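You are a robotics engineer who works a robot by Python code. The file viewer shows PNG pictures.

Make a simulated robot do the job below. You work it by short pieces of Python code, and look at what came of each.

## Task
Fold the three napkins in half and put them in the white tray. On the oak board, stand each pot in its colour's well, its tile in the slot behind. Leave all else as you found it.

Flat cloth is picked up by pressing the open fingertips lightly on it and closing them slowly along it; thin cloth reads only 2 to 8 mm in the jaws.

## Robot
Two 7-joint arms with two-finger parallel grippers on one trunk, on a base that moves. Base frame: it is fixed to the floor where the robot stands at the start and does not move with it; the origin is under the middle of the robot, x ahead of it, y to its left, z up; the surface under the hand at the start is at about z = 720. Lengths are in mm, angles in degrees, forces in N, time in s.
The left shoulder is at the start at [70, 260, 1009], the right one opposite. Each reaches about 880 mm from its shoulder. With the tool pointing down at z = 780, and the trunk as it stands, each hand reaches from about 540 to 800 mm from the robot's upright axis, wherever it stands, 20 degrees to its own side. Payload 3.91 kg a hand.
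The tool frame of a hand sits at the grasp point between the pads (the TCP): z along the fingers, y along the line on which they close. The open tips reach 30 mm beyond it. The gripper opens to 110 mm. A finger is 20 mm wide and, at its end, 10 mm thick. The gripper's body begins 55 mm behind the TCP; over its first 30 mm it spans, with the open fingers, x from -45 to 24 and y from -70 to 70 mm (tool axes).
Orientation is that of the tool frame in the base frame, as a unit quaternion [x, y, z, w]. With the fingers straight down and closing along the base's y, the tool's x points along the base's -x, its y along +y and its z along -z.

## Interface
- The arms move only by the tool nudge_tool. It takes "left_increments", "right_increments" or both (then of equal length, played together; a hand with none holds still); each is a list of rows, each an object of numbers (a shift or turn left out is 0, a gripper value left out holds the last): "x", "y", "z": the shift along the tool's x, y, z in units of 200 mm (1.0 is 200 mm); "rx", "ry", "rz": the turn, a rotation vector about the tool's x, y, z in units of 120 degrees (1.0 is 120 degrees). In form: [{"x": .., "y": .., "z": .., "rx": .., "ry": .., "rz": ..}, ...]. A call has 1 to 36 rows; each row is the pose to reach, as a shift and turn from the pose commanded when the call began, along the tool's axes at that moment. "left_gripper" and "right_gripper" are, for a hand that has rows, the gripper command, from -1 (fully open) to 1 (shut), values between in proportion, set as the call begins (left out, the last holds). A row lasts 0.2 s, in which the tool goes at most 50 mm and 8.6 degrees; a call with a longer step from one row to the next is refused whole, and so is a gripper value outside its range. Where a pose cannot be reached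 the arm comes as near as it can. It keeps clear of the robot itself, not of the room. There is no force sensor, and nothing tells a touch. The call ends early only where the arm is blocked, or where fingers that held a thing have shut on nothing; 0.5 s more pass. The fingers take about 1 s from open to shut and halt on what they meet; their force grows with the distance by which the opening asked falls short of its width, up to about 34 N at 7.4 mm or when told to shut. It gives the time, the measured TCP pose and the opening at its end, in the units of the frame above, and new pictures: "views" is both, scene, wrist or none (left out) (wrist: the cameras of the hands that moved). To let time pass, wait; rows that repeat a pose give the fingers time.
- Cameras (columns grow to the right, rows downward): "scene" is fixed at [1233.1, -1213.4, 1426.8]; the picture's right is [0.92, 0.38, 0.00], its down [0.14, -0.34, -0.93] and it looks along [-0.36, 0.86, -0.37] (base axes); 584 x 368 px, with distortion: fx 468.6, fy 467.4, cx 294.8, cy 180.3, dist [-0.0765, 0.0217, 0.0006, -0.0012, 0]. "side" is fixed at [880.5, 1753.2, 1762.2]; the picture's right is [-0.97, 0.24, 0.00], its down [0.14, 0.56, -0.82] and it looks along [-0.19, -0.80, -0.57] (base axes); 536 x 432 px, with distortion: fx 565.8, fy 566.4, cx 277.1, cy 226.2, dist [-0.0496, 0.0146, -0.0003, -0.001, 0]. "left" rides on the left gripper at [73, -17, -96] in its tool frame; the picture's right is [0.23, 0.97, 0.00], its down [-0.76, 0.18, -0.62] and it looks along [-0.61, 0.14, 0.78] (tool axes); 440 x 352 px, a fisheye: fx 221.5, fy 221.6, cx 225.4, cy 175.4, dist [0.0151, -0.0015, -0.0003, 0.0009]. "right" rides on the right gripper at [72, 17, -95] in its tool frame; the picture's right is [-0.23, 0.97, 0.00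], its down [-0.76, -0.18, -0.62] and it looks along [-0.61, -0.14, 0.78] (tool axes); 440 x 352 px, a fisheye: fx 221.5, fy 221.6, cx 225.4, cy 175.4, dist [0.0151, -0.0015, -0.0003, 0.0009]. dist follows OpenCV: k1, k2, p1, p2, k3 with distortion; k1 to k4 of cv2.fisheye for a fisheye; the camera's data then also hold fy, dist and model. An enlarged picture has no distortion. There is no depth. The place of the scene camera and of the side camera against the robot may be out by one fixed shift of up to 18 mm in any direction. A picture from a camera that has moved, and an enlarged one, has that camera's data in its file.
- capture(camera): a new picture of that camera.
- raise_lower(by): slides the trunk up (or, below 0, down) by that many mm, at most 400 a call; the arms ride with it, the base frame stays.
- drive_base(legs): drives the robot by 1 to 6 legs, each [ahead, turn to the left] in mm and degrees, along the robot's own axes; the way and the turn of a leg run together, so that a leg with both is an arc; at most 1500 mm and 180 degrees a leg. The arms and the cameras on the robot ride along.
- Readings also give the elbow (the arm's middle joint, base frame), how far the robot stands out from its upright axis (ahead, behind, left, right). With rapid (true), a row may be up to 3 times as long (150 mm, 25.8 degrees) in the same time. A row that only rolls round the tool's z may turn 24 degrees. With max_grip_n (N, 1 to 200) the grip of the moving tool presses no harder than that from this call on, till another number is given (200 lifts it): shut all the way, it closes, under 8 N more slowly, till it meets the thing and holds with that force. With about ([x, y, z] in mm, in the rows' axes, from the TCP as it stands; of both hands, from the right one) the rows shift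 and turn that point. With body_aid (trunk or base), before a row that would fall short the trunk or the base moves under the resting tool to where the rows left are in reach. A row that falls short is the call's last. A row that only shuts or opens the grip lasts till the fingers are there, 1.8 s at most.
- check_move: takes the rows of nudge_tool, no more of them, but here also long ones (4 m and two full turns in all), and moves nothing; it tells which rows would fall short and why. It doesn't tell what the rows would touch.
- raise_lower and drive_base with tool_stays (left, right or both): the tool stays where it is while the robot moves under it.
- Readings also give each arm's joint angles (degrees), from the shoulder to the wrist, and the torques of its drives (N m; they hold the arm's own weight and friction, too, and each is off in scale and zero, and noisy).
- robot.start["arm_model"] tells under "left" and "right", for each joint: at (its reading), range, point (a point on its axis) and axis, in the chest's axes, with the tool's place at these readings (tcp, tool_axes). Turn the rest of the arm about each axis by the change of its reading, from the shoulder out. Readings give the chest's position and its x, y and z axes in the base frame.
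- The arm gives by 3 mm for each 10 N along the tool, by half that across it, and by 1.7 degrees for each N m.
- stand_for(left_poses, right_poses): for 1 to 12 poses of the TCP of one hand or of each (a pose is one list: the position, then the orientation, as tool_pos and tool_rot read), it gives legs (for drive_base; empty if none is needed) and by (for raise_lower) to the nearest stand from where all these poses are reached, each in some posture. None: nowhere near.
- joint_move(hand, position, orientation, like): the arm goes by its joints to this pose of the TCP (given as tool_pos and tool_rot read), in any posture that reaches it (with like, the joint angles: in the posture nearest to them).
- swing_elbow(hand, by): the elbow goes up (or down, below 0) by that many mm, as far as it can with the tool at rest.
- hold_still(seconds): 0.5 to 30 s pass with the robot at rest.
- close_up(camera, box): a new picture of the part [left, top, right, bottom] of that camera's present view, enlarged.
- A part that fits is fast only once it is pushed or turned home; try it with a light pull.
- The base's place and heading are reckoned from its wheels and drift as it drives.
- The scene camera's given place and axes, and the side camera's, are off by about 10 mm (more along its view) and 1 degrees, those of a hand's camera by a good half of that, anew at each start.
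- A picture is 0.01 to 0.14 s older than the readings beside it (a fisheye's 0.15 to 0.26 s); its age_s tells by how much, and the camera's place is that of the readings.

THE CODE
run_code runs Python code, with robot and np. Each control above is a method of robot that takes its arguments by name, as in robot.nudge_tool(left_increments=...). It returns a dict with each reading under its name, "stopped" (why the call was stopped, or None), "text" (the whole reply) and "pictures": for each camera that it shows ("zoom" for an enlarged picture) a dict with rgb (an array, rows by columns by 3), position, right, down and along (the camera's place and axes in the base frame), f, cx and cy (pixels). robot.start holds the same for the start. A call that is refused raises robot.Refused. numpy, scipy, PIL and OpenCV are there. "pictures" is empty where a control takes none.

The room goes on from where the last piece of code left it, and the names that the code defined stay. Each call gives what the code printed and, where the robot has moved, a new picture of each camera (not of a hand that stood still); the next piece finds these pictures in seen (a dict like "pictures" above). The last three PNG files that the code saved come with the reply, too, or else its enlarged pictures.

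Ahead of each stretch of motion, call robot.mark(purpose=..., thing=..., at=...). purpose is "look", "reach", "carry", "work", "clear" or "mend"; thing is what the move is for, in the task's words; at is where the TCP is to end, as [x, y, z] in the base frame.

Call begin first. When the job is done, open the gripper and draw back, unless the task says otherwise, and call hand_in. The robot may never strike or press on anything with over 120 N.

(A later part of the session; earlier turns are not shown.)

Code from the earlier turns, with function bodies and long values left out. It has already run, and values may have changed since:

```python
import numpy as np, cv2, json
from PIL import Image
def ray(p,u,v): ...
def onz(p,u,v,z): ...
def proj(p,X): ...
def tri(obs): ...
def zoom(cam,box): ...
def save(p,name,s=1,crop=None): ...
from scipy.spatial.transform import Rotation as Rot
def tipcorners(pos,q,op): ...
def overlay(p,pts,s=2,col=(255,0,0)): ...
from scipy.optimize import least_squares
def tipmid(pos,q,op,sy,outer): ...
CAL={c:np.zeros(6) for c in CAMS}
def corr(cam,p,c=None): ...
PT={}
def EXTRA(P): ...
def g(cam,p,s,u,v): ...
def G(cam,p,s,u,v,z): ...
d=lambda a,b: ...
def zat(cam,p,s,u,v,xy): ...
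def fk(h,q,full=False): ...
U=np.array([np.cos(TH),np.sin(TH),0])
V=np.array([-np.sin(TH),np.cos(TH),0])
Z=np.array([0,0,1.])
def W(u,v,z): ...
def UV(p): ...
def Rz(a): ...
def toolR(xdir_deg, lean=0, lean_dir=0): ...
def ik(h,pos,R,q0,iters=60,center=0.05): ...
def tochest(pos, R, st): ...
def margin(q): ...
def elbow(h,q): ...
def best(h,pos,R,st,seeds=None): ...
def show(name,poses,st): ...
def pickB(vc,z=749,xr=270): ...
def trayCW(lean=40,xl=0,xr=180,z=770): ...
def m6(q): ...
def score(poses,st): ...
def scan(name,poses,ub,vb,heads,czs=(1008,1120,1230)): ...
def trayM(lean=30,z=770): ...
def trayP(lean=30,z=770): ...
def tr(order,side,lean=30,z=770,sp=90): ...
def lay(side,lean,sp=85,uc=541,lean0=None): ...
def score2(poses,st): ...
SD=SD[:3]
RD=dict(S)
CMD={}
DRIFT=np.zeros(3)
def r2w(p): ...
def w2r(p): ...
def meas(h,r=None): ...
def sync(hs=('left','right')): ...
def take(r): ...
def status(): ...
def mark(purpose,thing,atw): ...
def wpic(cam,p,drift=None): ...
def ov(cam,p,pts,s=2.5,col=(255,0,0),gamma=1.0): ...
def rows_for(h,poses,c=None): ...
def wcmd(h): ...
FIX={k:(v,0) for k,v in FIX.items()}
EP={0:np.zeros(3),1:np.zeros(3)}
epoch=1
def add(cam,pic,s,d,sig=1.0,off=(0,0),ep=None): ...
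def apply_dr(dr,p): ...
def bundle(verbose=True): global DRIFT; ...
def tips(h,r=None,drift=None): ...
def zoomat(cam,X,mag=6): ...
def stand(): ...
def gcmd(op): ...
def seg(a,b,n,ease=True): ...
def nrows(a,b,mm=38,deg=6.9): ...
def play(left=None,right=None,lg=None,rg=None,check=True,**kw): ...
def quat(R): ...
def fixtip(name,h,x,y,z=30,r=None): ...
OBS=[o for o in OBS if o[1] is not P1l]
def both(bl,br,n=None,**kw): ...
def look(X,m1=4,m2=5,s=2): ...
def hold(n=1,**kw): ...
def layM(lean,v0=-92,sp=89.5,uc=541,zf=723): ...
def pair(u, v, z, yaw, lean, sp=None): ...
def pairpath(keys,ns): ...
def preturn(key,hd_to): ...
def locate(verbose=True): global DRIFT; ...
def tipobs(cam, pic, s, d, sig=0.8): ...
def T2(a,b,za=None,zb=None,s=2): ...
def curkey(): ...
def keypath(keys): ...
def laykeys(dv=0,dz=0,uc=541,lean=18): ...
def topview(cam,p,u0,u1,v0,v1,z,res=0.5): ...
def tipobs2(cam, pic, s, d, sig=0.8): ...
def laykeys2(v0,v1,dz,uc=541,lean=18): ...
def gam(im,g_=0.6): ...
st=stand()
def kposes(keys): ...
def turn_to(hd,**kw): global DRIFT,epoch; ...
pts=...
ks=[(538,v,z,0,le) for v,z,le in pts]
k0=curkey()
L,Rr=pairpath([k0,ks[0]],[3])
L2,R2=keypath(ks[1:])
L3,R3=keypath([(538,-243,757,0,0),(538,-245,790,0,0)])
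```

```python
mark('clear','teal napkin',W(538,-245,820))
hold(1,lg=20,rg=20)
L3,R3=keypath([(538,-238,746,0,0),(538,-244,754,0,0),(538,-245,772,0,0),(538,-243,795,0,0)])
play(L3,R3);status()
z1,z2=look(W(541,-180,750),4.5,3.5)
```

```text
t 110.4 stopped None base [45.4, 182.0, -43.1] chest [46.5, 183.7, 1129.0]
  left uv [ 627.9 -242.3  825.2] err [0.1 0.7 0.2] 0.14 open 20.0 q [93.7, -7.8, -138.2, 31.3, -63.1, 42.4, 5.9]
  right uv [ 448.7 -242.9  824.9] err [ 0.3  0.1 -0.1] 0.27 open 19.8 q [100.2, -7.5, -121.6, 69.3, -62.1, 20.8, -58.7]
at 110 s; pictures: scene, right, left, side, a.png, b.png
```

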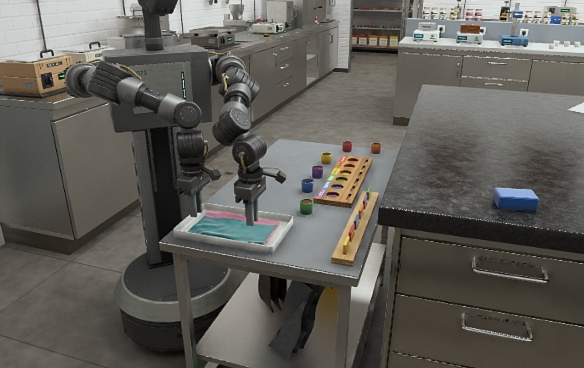

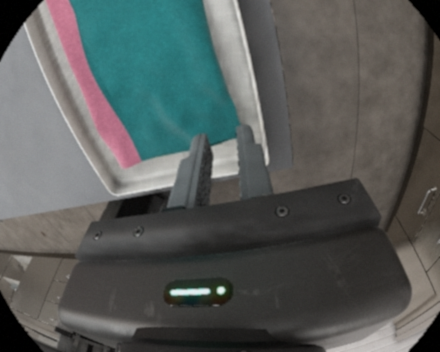

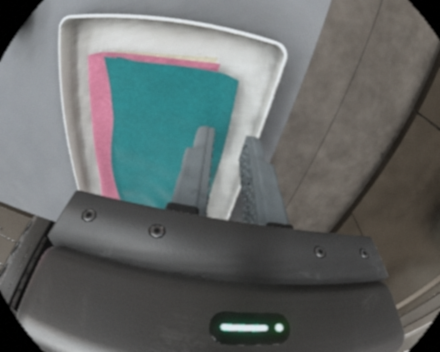

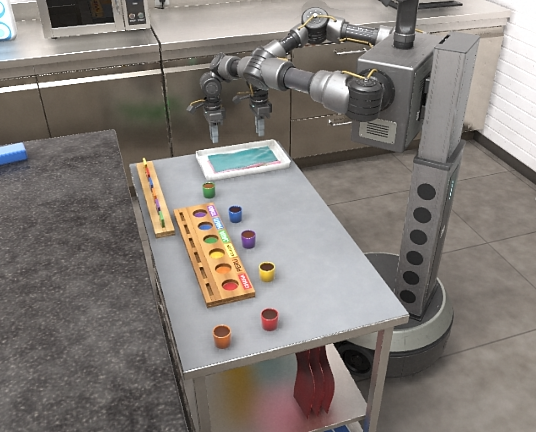

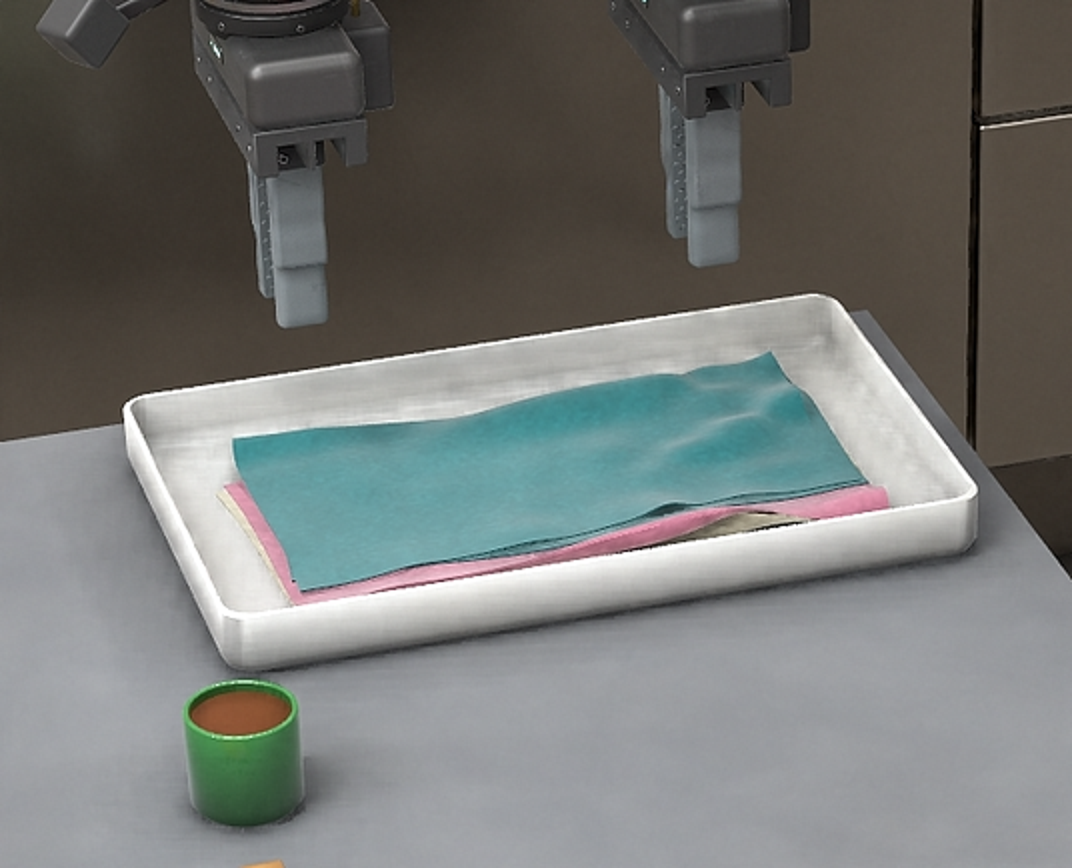

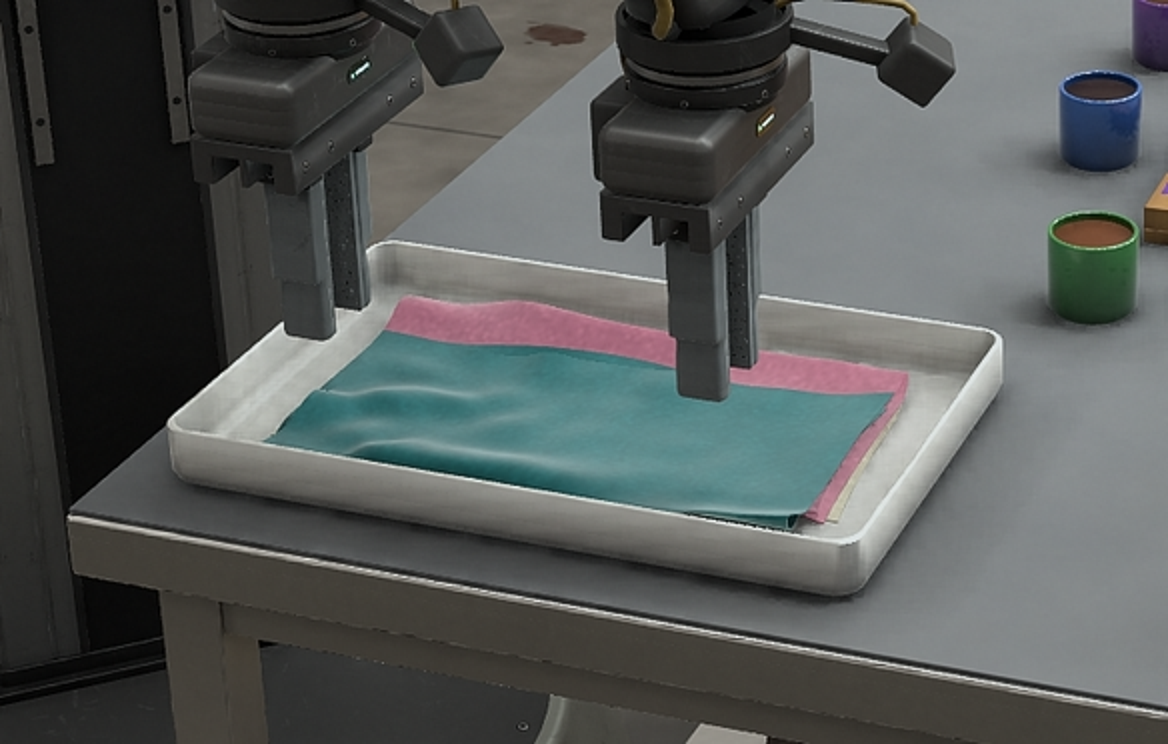

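```python
def pre(p,R,hd,dz=0,du=0,dv=0):
    # the pose that is, to the robot as it stands now, what (p,R) will be after turning to hd (and raising the trunk by dz, shifting by du,dv)
    st=stand();c=W(st[0],st[1],0);Q=Rz(st[2]-hd)
    return c+Q@(p-c-W(du,dv,dz)),Q@R
POT={c:UV(PT['pot'+c]) for c in 'ROYGBP'};WELL={c:UV(PT['w'+c]) for c in 'ROYGBP'}
for hd in(-28,-32,-36):
    seq=[]
    for c in 'GPBYOR':
        R=toolR(0,18 if c=='O' else 0,180)
        for X,z in((POT[c],830),(POT[c],766),(WELL[c],830),(WELL[c],774)): seq.append(pre(W(X[0],X[1],z),R,hd))
    print(hd,robot.check_move(left_increments=rows_for('left',[pre(W(700,100,830),toolR(0),hd)]+seq))['text'])
for c in 'GPBYOR':
    R=toolR(0,18 if c=='O' else 0,180)
    print(c,[best('left',W(X[0],X[1],z),R,(68,181,-32,1129),SD)[0] for X,z in((POT[c],766),(WELL[c],774))])
```

```text
-28 every row is in reach
-32 every row is in reach
-36 every row is in reach
G [array([  88.8,   13. , -113.6,   58.3,  -68.7,   11.3,  -10.3]), array([  90.1,   50.7, -110.5,   79.8,  -69.9,    3.6,  -28.3])]
P [array([  87.8,   63.6, -108.4,  108.8,  -70.9,   -7.4,  -13.8]), array([  90. ,   29.7, -112.9,   64.9,  -69.1,    9.5,  -21. ])]
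B [array([  90.4,   41.7, -111.9,   99.8,  -68.6,   -3.3,   -0.5]), array([  90.3,   40.7, -111.7,   74.4,  -69.3,    5.9,  -23.3])]
Y [array([ 78.1,  85.8, -98.4, 105.9, -70.7,  -6.3, -38.9]), array([  89.4,   60. , -108.9,   81.6,  -70.7,    2.5,  -35.8])]
O [array([ 71. ,  79.1, -97.7,  45.3, -49.6,  14.3, -83.7]), array([ 79. ,  76.7, -97.4,  97.6, -60.9, -18.9, -40. ])]
R [array([ 74.1,  89.8, -97.9,  69.7, -67.5,   8. , -76.5]), array([  86.1,   74.1, -104.9,   75.2,  -71.7,    3.7,  -56.2])]
at 110 s; pictures: scene, side
```

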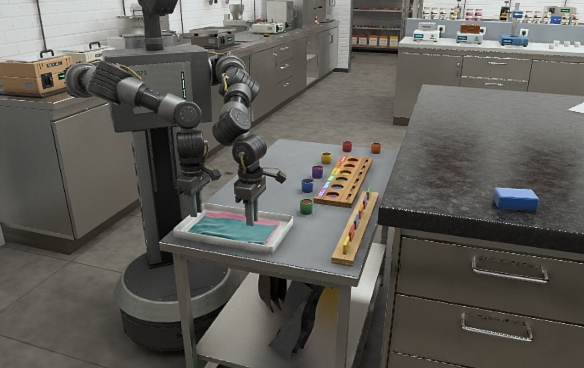

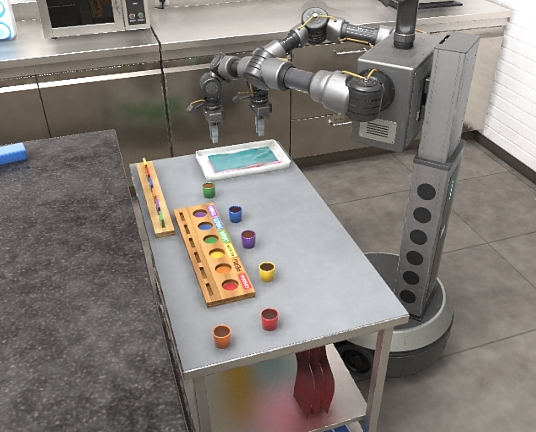

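```python
from scipy.ndimage import map_coordinates, gaussian_filter
def edgepts(q,X,Tn,rng=4.0,sm=0.8,minq=6):
    # X: 3D points on a curve, Tn: 3D tangents. returns edge points, normals, strength
    uv=proj(q,X);t=proj(q,X+0.2*Tn)-uv;t/=np.linalg.norm(t,axis=1)[:,None];n=np.stack([-t[:,1],t[:,0]],1)
    if '_f' not in q: q['_f']=np.stack([gaussian_filter(q['rgb'][...,i].astype(float),sm) for i in range(3)],-1)
    s=np.arange(-rng-0.5,rng+0.51,0.25)
    prof=0
    for a in(-1,0,1):
        P=uv[:,None,:]+s[None,:,None]*n[:,None,:]+a*t[:,None,:]
        prof=prof+np.stack([map_coordinates(q['_f'][...,i],[P[...,1],P[...,0]],order=3,mode='nearest',prefilter=False) for i in range(3)],-1)/3
    gr=np.linalg.norm(prof[:,4:]-prof[:,:-4],axis=2);ss=s[2:-2]
    k=gr.argmax(1);ok=(k>0)&(k<len(ss)-1);k=np.clip(k,1,len(ss)-2);i=np.arange(len(k))
    a,b,c=gr[i,k-1],gr[i,k],gr[i,k+1];off=ss[k]+0.25*0.5*(a-c)/np.minimum(a-2*b+c,-1e-6)
    H_,W_=q['rgb'].shape[:2];ok&=(b>minq)&(uv[:,0]>4)&(uv[:,0]<W_-5)&(uv[:,1]>4)&(uv[:,1]<H_-5)
    return uv+off[:,None]*n,n,ok
def fitmodel(views,model,x0,rngs=(4,2.5,2),prior=None,minq=6):
    # model(x,q)->(X,Tn)
    x=np.array(x0,float)
    for rg in rngs:
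        E=[edgepts(q,*model(x,q),rg,minq=minq) for q in views]
        def res(y):
            r=[(((proj(q,model(y,q)[0])-e)*n).sum(1))[ok] for q,(e,n,ok) in zip(views,E)]
            r.append((y-np.array(x0))/(np.array(prior) if prior is not None else 30))
            return np.concatenate(r)
        s=least_squares(res,x,loss='soft_l1',f_scale=0.3);x=s.x
    return x,float(np.median(np.abs(res(x)))),E
def circle(u,v,z,r,a0=0,a1=360,n=48):
    a=np.radians(np.linspace(a0,a1,n,endpoint=False))
    return W(u,v,z)+r*(np.cos(a)[:,None]*U+np.sin(a)[:,None]*V),-np.sin(a)[:,None]*U+np.cos(a)[:,None]*V
def line(A,B,n=10,m=0.12):
    s=np.linspace(m,1-m,n)[:,None];return A+(B-A)*s,np.tile((B-A)/np.linalg.norm(B-A),(n,1))
def cat(*ms): return np.vstack([m[0] for m in ms]),np.vstack([m[1] for m in ms])
def sil(q,u,v,z0,z1,r,n=12):
    c=W(u,v,0);dd=c-q['position'];dd[2]=0;D=np.linalg.norm(dd);dd/=D;s=np.cross(Z,dd);k=r/D
    return cat(*[line(c+r*(sg*np.sqrt(1-k*k)*s-k*dd)+Z*z0,c+r*(sg*np.sqrt(1-k*k)*s-k*dd)+Z*z1,n,0) for sg in(1,-1)])
def rect(u,v,z,a,b,yaw=0):
    e1=Rz(yaw)@U*a/2;e2=Rz(yaw)@V*b/2;c=W(u,v,z)
    return cat(line(c+e1-e2,c+e1+e2,14),line(c-e1-e2,c-e1+e2,14),line(c-e1-e2,c+e1-e2,6,0.25),line(c-e1+e2,c+e1+e2,6,0.25))
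def drawm(q,X,s=2,im=None,col=(255,0,255)):
    if im is None: im=np.array(Image.fromarray(q['rgb']).resize((int(q['rgb'].shape[1]*s),int(q['rgb'].shape[0]*s)),Image.BICUBIC))
    for u,v in proj(q,X):
        if abs(u)<5000 and abs(v)<5000: cv2.circle(im,(int(round((u+.5)*s-.5)),int(round((v+.5)*s-.5))),1,col,-1)
    return im
ZW={}
for c in 'PBGYOR':
    X=W(WELL[c][0]+25,WELL[c][1],739);ZW[c]=(zoomat('side',X,6),zoomat('scene',X,6))
ZP={c:(zoomat('side',W(*POT[c]),6),zoomat('scene',W(*POT[c]),6)) for c in 'PBGYOR'}
ZK={c:(zoomat('side',PT['k'+c],6),zoomat('scene',PT['k'+c],6)) for c in 'PBGYOR'}
def vw(zz): return [corr('side',zz[0]),corr('scene',zz[1])]
np.set_printoptions(precision=2)
def potmodel(x,q):
    dd=UV(W(x[0],x[1],0)-q['position']);a=np.degrees(np.arctan2(dd[1],dd[0]))
    return cat(sil(q,x[0],x[1],x[2]-30,x[2]-4,x[3]),circle(x[0],x[1],x[2]-0.5,x[3]-0.3,a-70,a+70,20))
WF={};SF={};PF={}
for c in 'PBGYOR':
    vs=vw(ZW[c])
    WF[c],e,_=fitmodel(vs,lambda x,q:circle(*x),[*WELL[c],23.5])
    SF[c],e2,_=fitmodel(vs,lambda x,q:rect(*x),[WF[c][0]+58,WF[c][1]+0.3,WF[c][2],10,53,0.3],rngs=(3,2,1.5),prior=[9,9,0.2,3,3,2])
    PF[c],e3,_=fitmodel(vw(ZP[c]),potmodel,[*POT[c],22])
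    print(c,'well',WF[c],round(e,2),'slot',SF[c],round(e2,2),'pot',PF[c],round(e3,2))
for i,nm in enumerate(('a.png','b.png')):
    q=vw(ZW['G'])[i]
    X=np.vstack([circle(*WF[c])[0] for c in WF]+[rect(*SF[c])[0] for c in SF]+[potmodel(PF[c],q)[0] for c in PF])
    save(drawm(q,X),nm)
```

```text
P well [773.06 138.37 738.98  23.36] 0.07 slot [831.07 138.58 738.89  10.93  52.47   0.32] 0.06 pot [665.42 327.67 759.55  21.17] 0.4
B well [772.56 212.3  738.98  23.33] 0.1 slot [830.57 212.62 738.89  10.93  52.37   0.35] 0.06 pot [666.53 183.19 759.44  21.08] 0.43
G well [772.11 286.15 739.04  23.34] 0.09 slot [830.09 286.39 738.95  10.95  52.42   0.42] 0.08 pot [713.31  12.25 759.51  21.04] 0.39
Y well [771.74 360.02 738.98  23.35] 0.09 slot [829.73 360.36 738.87  10.9   52.55   0.35] 0.12 pot [659.79 491.24 759.3   21.27] 0.26
O well [771.35 434.11 739.07  23.35] 0.12 slot [829.31 434.4  739.    10.96  52.57   0.33] 0.09 pot [840.18 691.43 759.18  21.27] 0.37
R well [770.84 507.89 738.95  23.36] 0.13 slot [828.78 508.14 738.81  11.03  52.56   0.41] 0.14 pot [711.68 672.25 759.37  21.18] 0.3
at 110 s; pictures: a.png, b.png
```

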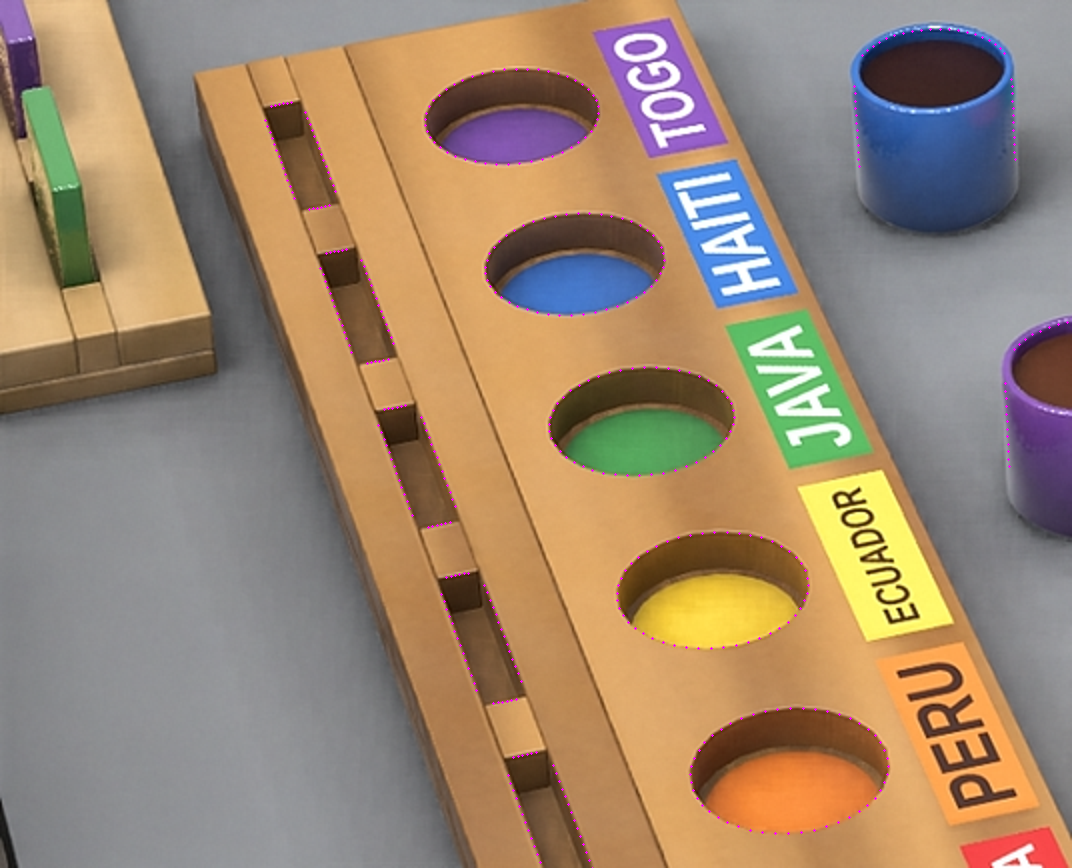

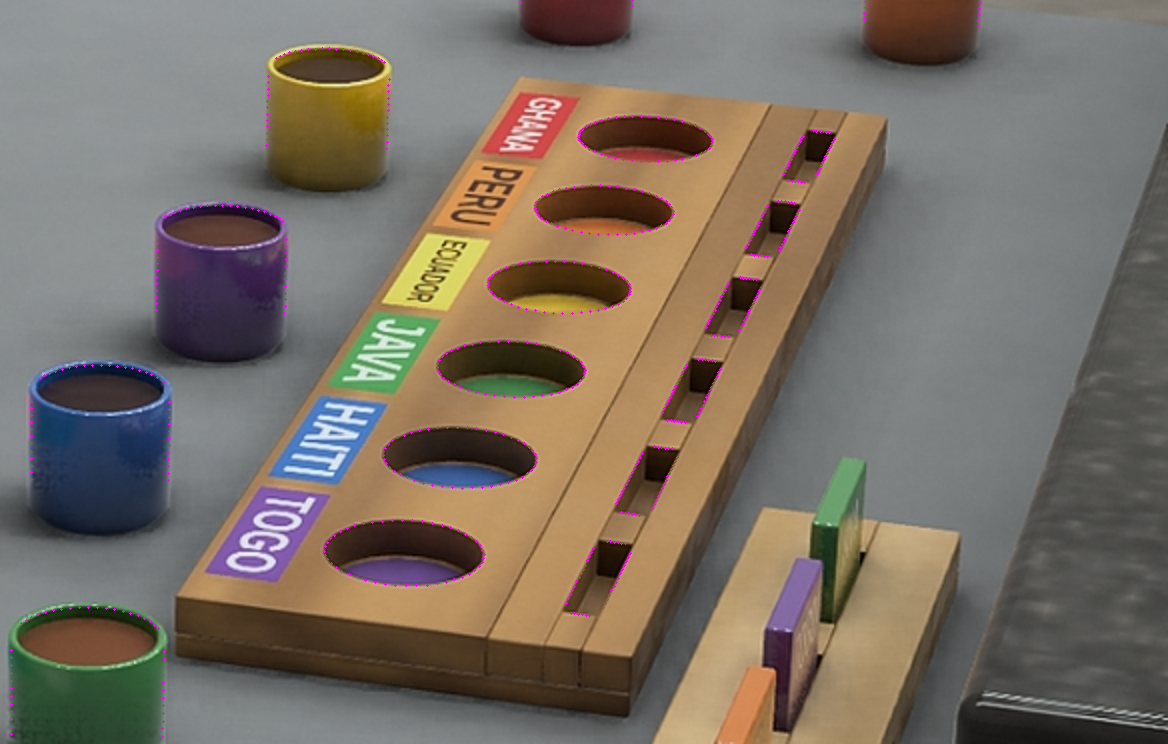

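```python
for c in 'PBGYOR': PT['w'+c]=W(*WF[c][:3]);POT[c]=np.array([PF[c][0],PF[c][1],760.3]);WELL[c]=WF[c][:3].copy()
def RB(x,y,z):  # robot frame -> world
    st=stand();return W(st[0],st[1],0)+Rz(5.4+st[2])@np.array([x,y,z])
mark('reach','green pot',W(POT['G'][0],POT['G'][1],766))
turn_to(-32);status()
bl=(W(POT['G'][0],POT['G'][1],800),toolR(0));br=(RB(500,-330,880),toolR(stand()[2]-25))
both(bl,br,lg=64,rg=24);status();print(np.round(stand(),1))
T=tips('left')
z1=zoomat('side',T.mean(0),6);z2=zoomat('scene',T.mean(0),6)
save(ov('side',z1,T,2),'a.png');save(ov('scene',z2,T,2),'b.png')
pl=robot.capture(camera='left')['pictures']['left']
save(drawm(wpic('left',pl),np.vstack([circle(*POT['G'],22)[0],circle(POT['G'][0],POT['G'][1],720,22)[0],T]+[circle(*WF[c])[0] for c in WF]),3),'c.png',1,crop=(0,0,1320,750))
```

```text
t 111.8 stopped None base [48.5, 182.3, -27.0] chest [45.8, 182.5, 1129.0]
  left uv [721.37 -75.52 824.8 ] err [0. 0. 0.] 0.0 open 20.0 q [93.5, -8.2, -138.8, 30.8, -62.9, 42.9, 6.0]
  right uv [ 549.24 -123.39  825.  ] err [0. 0. 0.] 0.0 open 19.8 q [100.2, -7.5, -121.6, 69.4, -62.2, 20.8, -58.7]
t 115.2 stopped None base [48.4, 182.3, -27.1] chest [46.3, 183.5, 1128.6]
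  left uv [713.58  13.3  799.4 ] err [ 0.2  1.1 -0.6] 0.14 open 64.2 q [97.6, 12.2, -126.7, 65.7, -60.2, 20.7, -1.3]
  right uv [ 315.58 -363.83  880.3 ] err [0.  1.2 0.3] 0.12 open 24.0 q [110.8, 43.2, -120.3, 108.6, -70.4, 9.3, -2.0]
[  68.3  181.4  -32.2 1128.6]
at 115 s; pictures: scene, right, left, side, a.png, b.png, c.png
```

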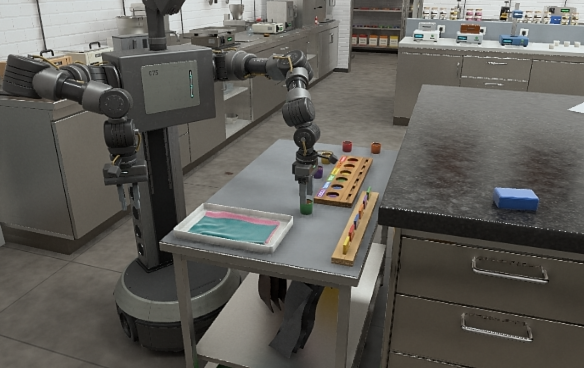

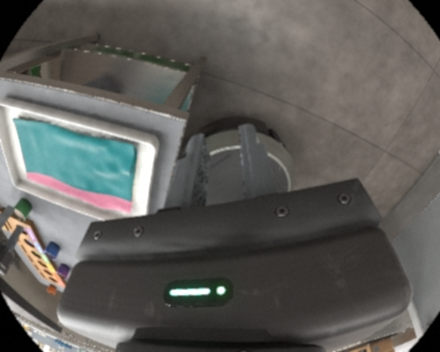

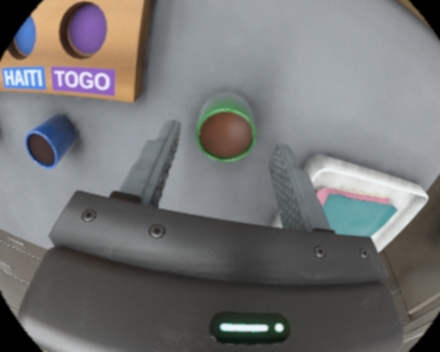

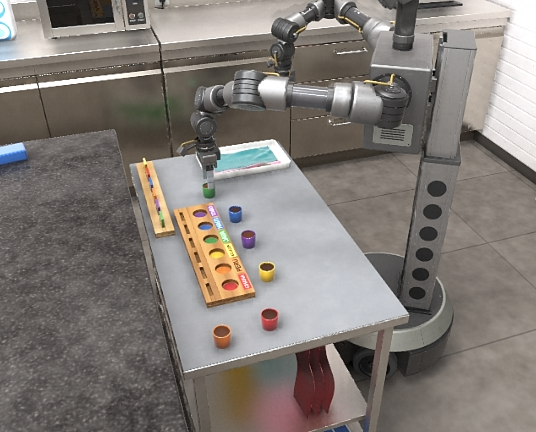

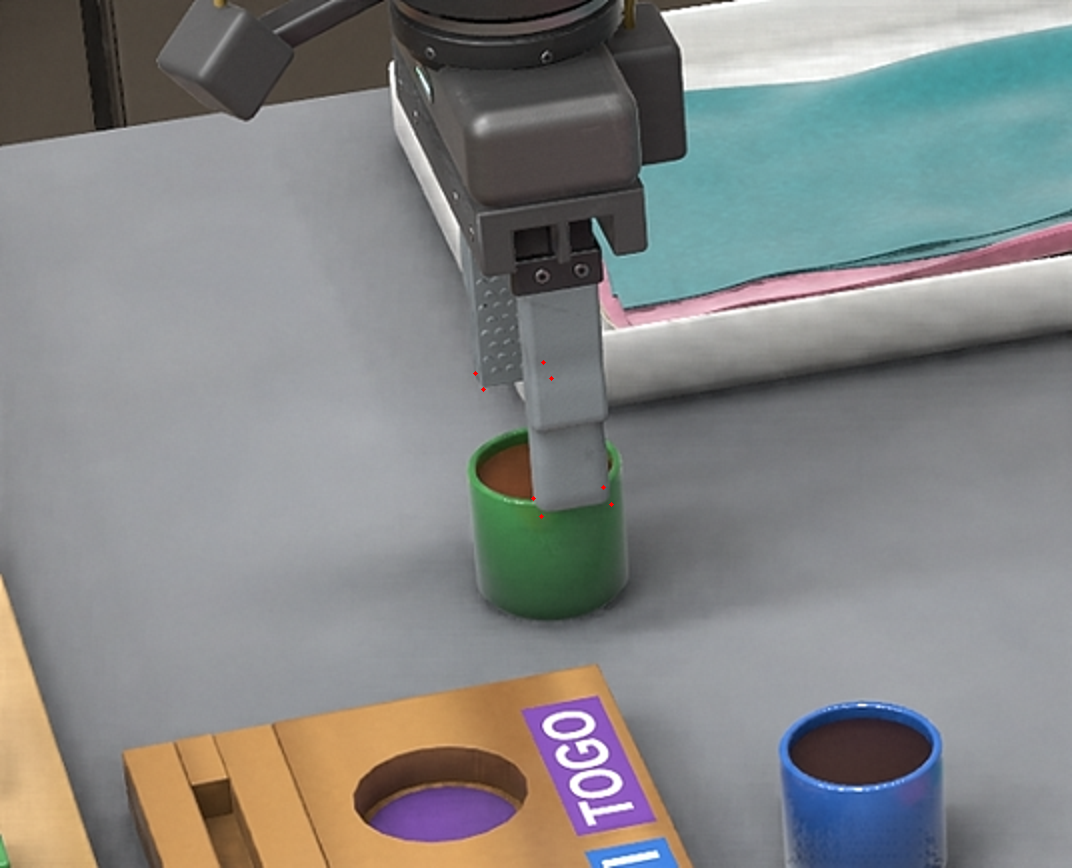

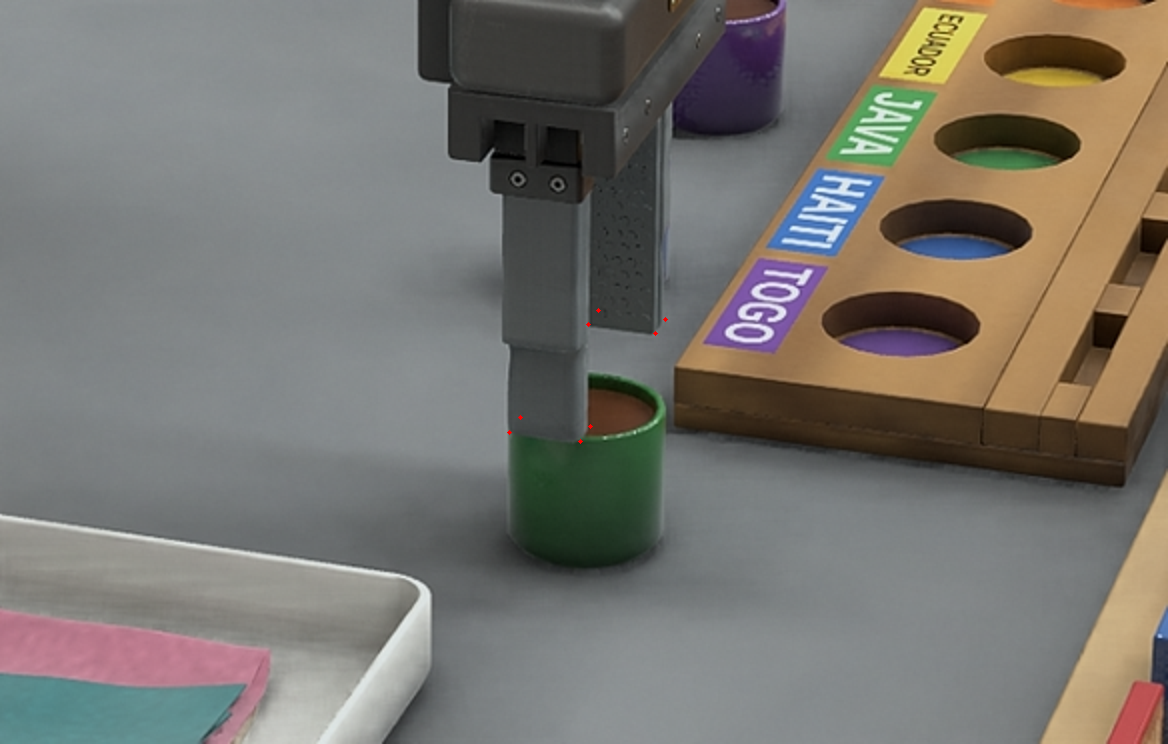

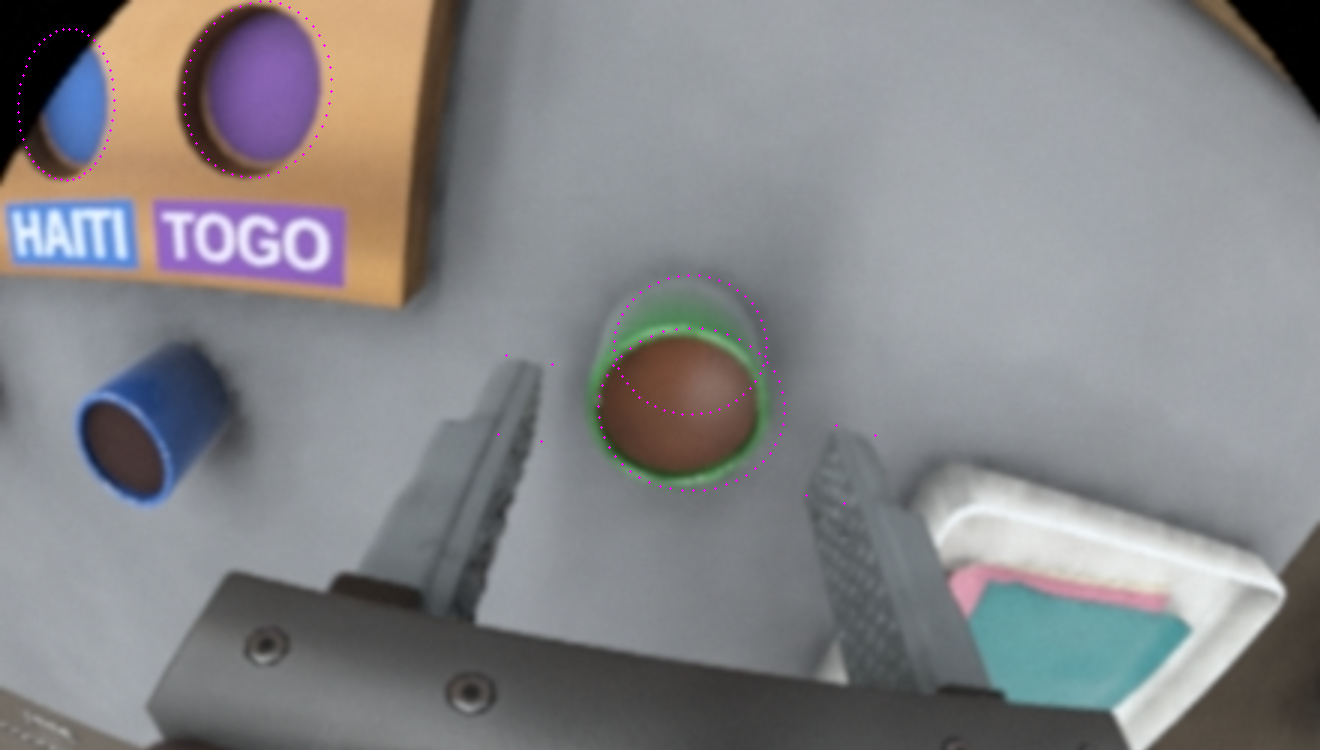

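```python
for c in 'PBGYOR': PT['pot'+c]=W(*POT[c])
def fingerobs(h,pic,s,d,sig=0.5,off=(0,0)):
    for (sy,sx),uv in d.items():
        nm=f'{h}_{epoch}_{len(FIX)}';fixtip(nm,h,9.3*sx,(RD[h+'_opening']/2+0.7)*sy);add(h,pic,s,{nm:uv},sig,off)
def refine(h):
    global DRIFT
    eps=sorted({o[6] for o in OBS if o[0]==h}|{epoch});ob=[o for o in OBS if o[0]==h or (o[6] in eps and o[6]>0 and o[4] in FIX and o[0] in('side','scene'))]
    eps=[e for e in eps if e>0]
    def res(x):
        ep={e:x[6+3*i:9+3*i] for i,e in enumerate(eps)};ep[0]=np.zeros(3);r=[];cache={}
        for o in ob:
            if id(o[1]) not in cache:
                q=corr(o[0],o[1],x[:6] if o[0]==h else None)
                if o[0]==h:
                    dr=ep[o[6]];q['position']=apply_dr(dr,q['position'])
                    for k in('right','down','along'): q[k]=apply_dr([0,0,dr[2]],q[k])
                cache[id(o[1])]=q
            X=apply_dr(ep[FIX[o[4]][1]],FIX[o[4]][0]) if o[4] in FIX else PT[o[4]]
            r+=list((proj(cache[id(o[1])],X)[0]-[o[2],o[3]])/o[5])
        c=np.array(RD['chest position']);r+=list((apply_dr(ep[epoch],c)-apply_dr(EP[epoch-1],c))[:2]/3)
        return np.r_[r,x[:3]/0.6,x[3:6]/7]
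    s=least_squares(res,np.concatenate([CAL[h]]+[EP[e] for e in eps]),loss='soft_l1',f_scale=2,x_scale='jac')
    CAL[h]=s.x[:6]
    for i,e in enumerate(eps): EP[e]=s.x[6+3*i:9+3*i]
    DRIFT=EP[epoch].copy();r=res(s.x)
    print(h,CAL[h],'drift',DRIFT,'cost',round(s.cost,1),[(o[0],o[4],(r[2*i:2*i+2]*o[5]).round(1)) for i,o in enumerate(ob) if o[6]==epoch])
add('left',pl,3,{'potG':(678,404),'wP':(252,90),'potB':(122,449)},0.4)
fingerobs('left',pl,3,{(-1,1):(543,367),(1,1):(835,430),(1,-1):(807,494)})
tipobs('side',z1,2,{('left',-1):(573,506)});tipobs('scene',z2,2,{('left',1):(546,438)})
refine('left');status()
```

```text
left [ 0.04 -0.32 -0.49 -0.15  1.38 -3.15] drift [ 6.74 -3.42  0.76] cost 44.4 [('left', 'potG', array([0.9, 2.9])), ('left', 'wP', array([-1.4, -0.5])), ('left', 'potB', array([-0.2,  0.6])), ('left', 'left_8_48', array([ 1.3, -0.4])), ('left', 'left_8_49', array([ 0.1, -0.6])), ('left', 'left_8_50', array([ 0.4, -0.4])), ('side', 'left_8_51', array([ 0.5, -1.4])), ('scene', 'left_8_52', array([-0.8, -0.3]))]
t 115.2 stopped None base [48.4, 182.3, -27.1] chest [46.3, 183.5, 1128.6]
  left uv [713.73  11.14 799.4 ] err [ 0.2  1.1 -0.6] 0.14 open 64.2 q [97.6, 12.2, -126.7, 65.7, -60.2, 20.7, -1.3]
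  right uv [ 318.15 -368.53  880.3 ] err [0.  1.2 0.3] 0.12 open 24.0 q [110.8, 43.2, -120.3, 108.6, -70.4, 9.3, -2.0]
at 115 s; pictures: none, as the robot has not moved
```

```python
q=wpic('left',pl)
def hc_circle(q,u,v,z,r,a0=0,a1=360,rngs=(3,2,1.5),minq=4):
    x,e,_=fitmodel([q],lambda x,q:circle(x[0],x[1],z,x[2],a0,a1,48),[u,v,r],rngs=rngs,minq=minq);return x,round(e,2)
xw,e=hc_circle(q,*WF['P']);print('wP',xw,e,WF['P'])
xg,e=hc_circle(q,*POT['G'],20.5);print('potG',xg,e,POT['G'])
# replace the biased centres by the centres of the fitted circles
OBS=[o for o in OBS if not(o[1] is pl and o[4] in('potG','wP','potB'))]
add('left',pl,1,{'wP':proj(q,W(xw[0],xw[1],WF['P'][2]))[0],'potG':proj(q,W(xg[0],xg[1],760.3))[0]},0.4)
refine('left');status()
q=wpic('left',pl)
save(drawm(q,np.vstack([circle(*POT['G'],22)[0],circle(POT['G'][0],POT['G'][1],720,22)[0],tips('left')]+[circle(*WF[c])[0] for c in WF]),4),'c.png',1,crop=(150,0,1350,750))
```

```text
wP [772.32 139.57  23.19] 0.04 [773.06 138.37 738.98  23.36]
potG [713.55  13.15  19.34] 0.19 [713.31  12.25 760.3 ]
left [ 0.04 -0.26 -0.42 -0.39  1.26 -2.78] drift [ 6.45 -0.28  0.46] cost 24.9 [('left', 'left_8_48', array([ 1.3, -0.3])), ('left', 'left_8_49', array([ 0.3, -0.5])), ('left', 'left_8_50', array([ 0.6, -0.3])), ('side', 'left_8_51', array([-0.2, -1.8])), ('scene', 'left_8_52', array([-1.3,  0.1])), ('left', 'wP', array([-0.1, -0. ])), ('left', 'potG', array([0.4, 0.6]))]
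t 115.2 stopped None base [48.4, 182.3, -27.1] chest [46.3, 183.5, 1128.6]
  left uv [713.81  10.56 799.4 ] err [ 0.2  1.1 -0.6] 0.14 open 64.2 q [97.6, 12.2, -126.7, 65.7, -60.2, 20.7, -1.3]
  right uv [ 316.23 -367.01  880.3 ] err [0.  1.2 0.3] 0.12 open 24.0 q [110.8, 43.2, -120.3, 108.6, -70.4, 9.3, -2.0]
at 115 s; pictures: c.png
```

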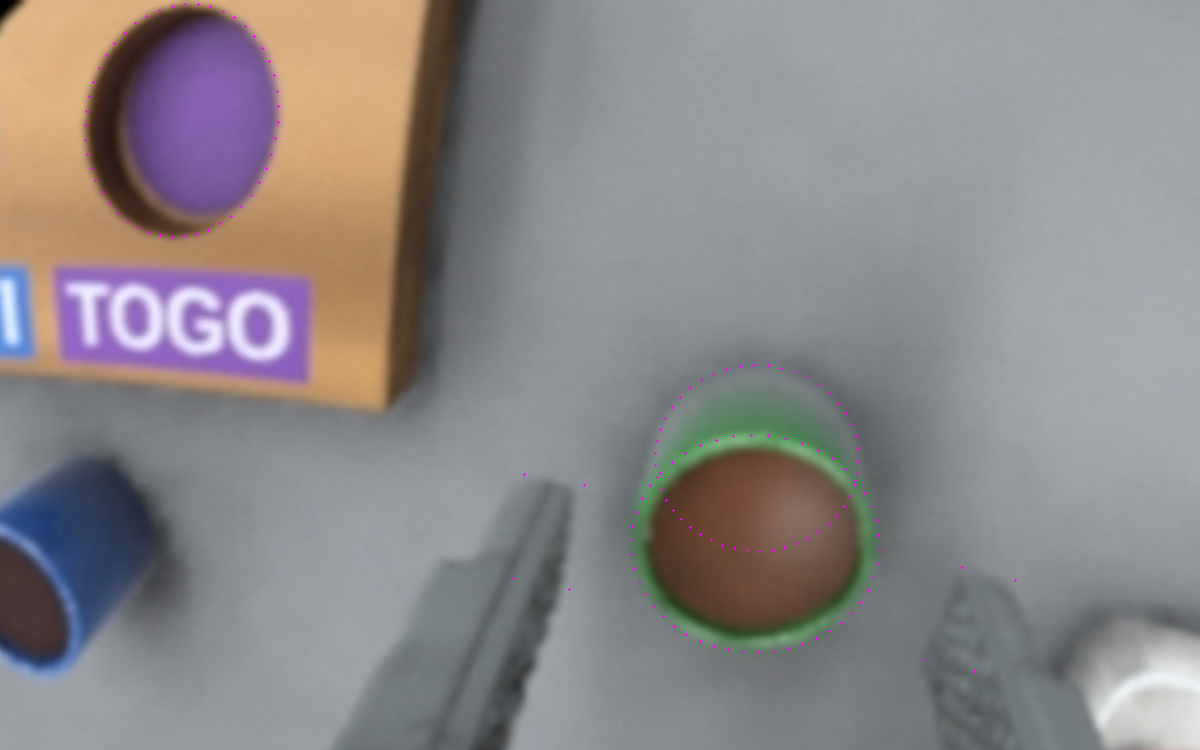

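```python
def go(h,b,n=None,mm=38,**kw):
    a=wcmd(h);n=n or nrows(a,b,mm)
    return play(**{h:seg(a,b,n)},**kw)
def smooth_path(a,b,ztop,mm=26,rise=None):
    # up, across and down with rounded corners; orientation blends over the crossing
    (p0,R0),(p1,R1)=a,b
    A=np.array([p0[0],p0[1],ztop]);B=np.array([p1[0],p1[1],ztop]);L=np.linalg.norm(B-A)
    def bez(P0_,P1_,P2_): s=np.linspace(0,1,30)[:,None];return (1-s)**2*P0_+2*s*(1-s)*P1_+s*s*P2_
    e=(B-A)/max(L,1e-6);r0=min(max(ztop-p0[2]-(rise if rise is not None else 0),0),L/2,40);r1=min(max(ztop-p1[2]-2,0),L/2,40)
    P=np.vstack([p0,bez(A-Z*r0,A,A+e*r0),bez(B-e*r1,B,B-Z*r1),p1])
    sl=np.r_[0,np.cumsum(np.linalg.norm(np.diff(P,axis=0),axis=1)+1e-9)]
    rv=Rot.from_matrix(R0.T@R1).as_rotvec()
    n=int(max(3,np.ceil(sl[-1]/mm),np.ceil(np.degrees(np.linalg.norm(rv))/5.0)));out=[]
    for i in range(1,n+1):
        s=i/n;s=0.45*s+0.55*(3*s*s-2*s**3)
        p=np.array([np.interp(s*sl[-1],sl,P[:,k]) for k in range(3)])
        f=np.clip(np.dot(p-A,e)/L,0,1) if L>1 else s
        out.append((p,R0@Rot.from_rotvec(rv*f).as_matrix()))
    return out
ZG=766.5
c='G';Rp=toolR(0)
go('left',(W(POT[c][0],POT[c][1],ZG),Rp),4)
play(left=[wcmd('left')],lg=0,max_grip_n=15,check=False);status()
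zg=(zoomat('side',W(*POT[c]),6),zoomat('scene',W(*POT[c]),6))
plg=robot.capture(camera='left')['pictures']['left']
print(hc_circle(wpic('left',plg),*POT[c],19.4))
save(zg[0],'a.png',2);save(zg[1],'b.png',2)
```

```text
t 118.1 stopped None base [48.4, 182.3, -27.1] chest [46.1, 183.5, 1128.6]
  left uv [713.39  13.91 765.9 ] err [-0.1  1.7 -0.6] 0.16 open 43.3 q [93.9, 11.8, -127.3, 63.6, -58.1, 18.9, -2.0]
  right uv [ 316.33 -367.02  881.1 ] err [0.1 1.2 1.1] 0.12 open 24.0 q [110.9, 43.2, -120.2, 108.6, -70.5, 9.4, -2.0]
(array([713.97,  14.89,  19.27]), 0.24)
at 118 s; pictures: scene, left, side, a.png, b.png
```

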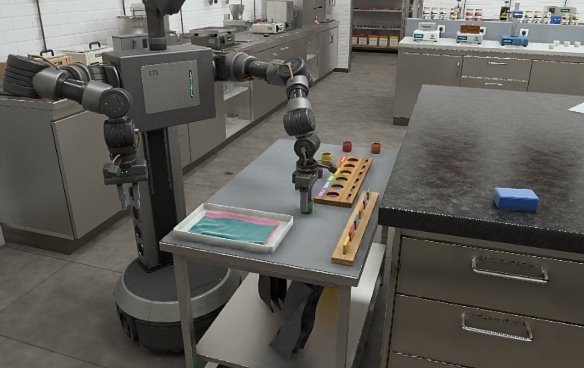

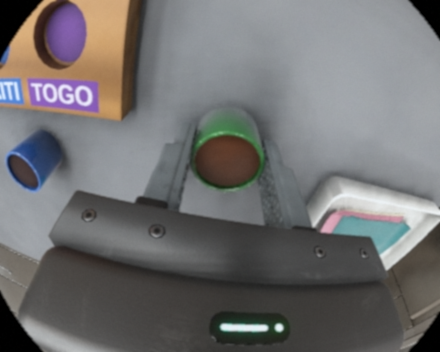

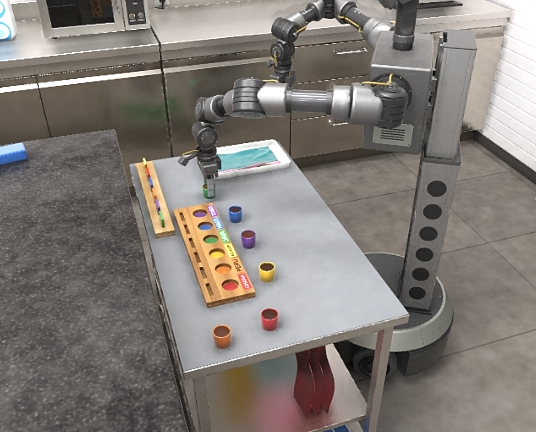

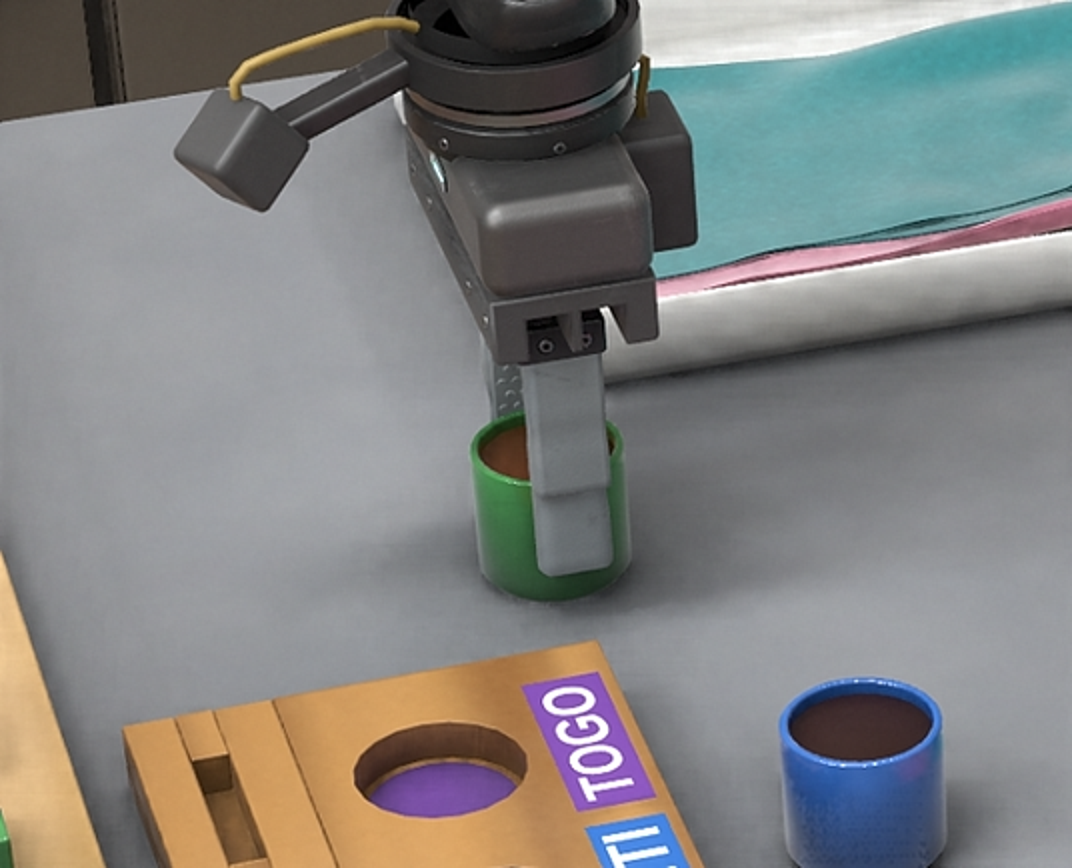

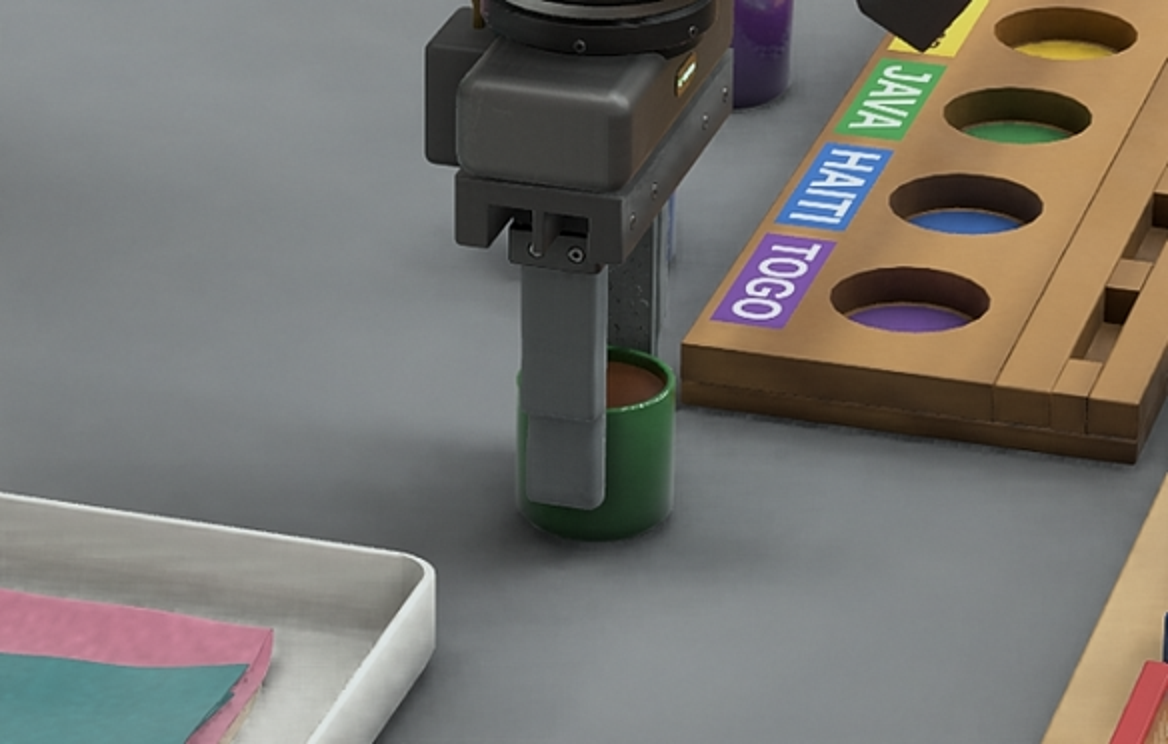

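```python
def resync(h,k=1.0):
    p,R=meas(h);c=CMD[h];CMD[h]=(c[0]+k*(p-c[0]),c[1]@Rot.from_rotvec(k*Rot.from_matrix(c[1].T@R).as_rotvec()).as_matrix())
resync('left',0.8)
OFFZ=45.9
mark('carry','green pot',W(WELL[c][0],WELL[c][1],727+OFFZ))
play(left=smooth_path(wcmd('left'),(W(WELL[c][0],WELL[c][1],744+OFFZ),Rp),806,mm=24,rise=12));status()
def heldpot(h,show=True):
    p,R=meas(h);X=UV(r2w(p)+(Rz(DRIFT[2])@R)@GOFF)
    zz=(zoomat('side',W(*X)-Z*20,6),zoomat('scene',W(*X)-Z*20,6));vs=vw(zz)
    def pm(x,q):
        dd=UV(W(x[0],x[1],0)-q['position']);a=np.degrees(np.arctan2(dd[1],dd[0]))
        return cat(sil(q,x[0],x[1],x[2]-34,x[2]-3,x[3],16),circle(x[0],x[1],x[2]-39.8,x[3]-0.9,a+180-60,a+180+60,24))
    x,e,E=fitmodel(vs,pm,[*X,21.7],rngs=(3,2,2),prior=[5,5,0.3,1])
    ph=robot.capture(camera=h)['pictures'][h];q=wpic(h,ph)
    xh,eh=hc_circle(q,*X,19.4)
    print('told',X,'fixed cams',x,round(e,2),'hand cam',xh,eh)
    for cc in 'PBGYOR':
        if 40<abs(WELL[cc][1]-X[1])<90: print('  well',cc,'by hand cam minus fixed',hc_circle(q,*WF[cc])[0]-WF[cc][[0,1,3]])
    if show:
        for qq,nm in zip(vs,('a.png','b.png')):
            im=drawm(qq,pm(x,qq)[0],3);im=drawm(qq,circle(*WF[c])[0],3,im,(0,255,255));u,v=proj(qq,W(*X)-Z*20)[0]*3
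            save(im,nm,1,crop=(max(int(u-350),0),max(int(v-300),0),int(u+350),int(v+300)))
        im=drawm(q,np.vstack([circle(*WF[k])[0] for k in WF]),4,None,(0,255,255));im=drawm(q,np.vstack([circle(*X,22)[0],circle(X[0],X[1],X[2]-40.3,22)[0]]),4,im)
        save(im,'c.png',1,crop=(300,150,1500,900))
    return x,xh
GOFF=np.array([0,0,5.6])
x,xh=heldpot('left');print(WELL[c])
```

```text
t 121.5 stopped None base [48.4, 182.3, -27.1] chest [46.2, 183.7, 1128.7]
  left uv [772.91 286.8  789.  ] err [ 0.7  0.7 -0.9] 0.01 open 43.1 q [99.8, 49.5, -125.8, 83.2, -62.5, 9.5, -23.9]
  right uv [ 316.44 -366.93  881.2 ] err [0.2 1.3 1.2] 0.12 open 24.0 q [110.9, 43.2, -120.2, 108.6, -70.4, 9.4, -2.1]
told [772.91 286.8  783.4 ] fixed cams [772.52 288.04 783.06  21.54] 0.37 hand cam [773.28 287.77  19.29] 0.2
  well B by hand cam minus fixed [-0.44 -0.1  -0.28]
  well Y by hand cam minus fixed [-0.25  0.01 -0.09]
[772.11 286.15 739.04]
at 121 s; pictures: scene, left, side, a.png, b.png, c.png
```

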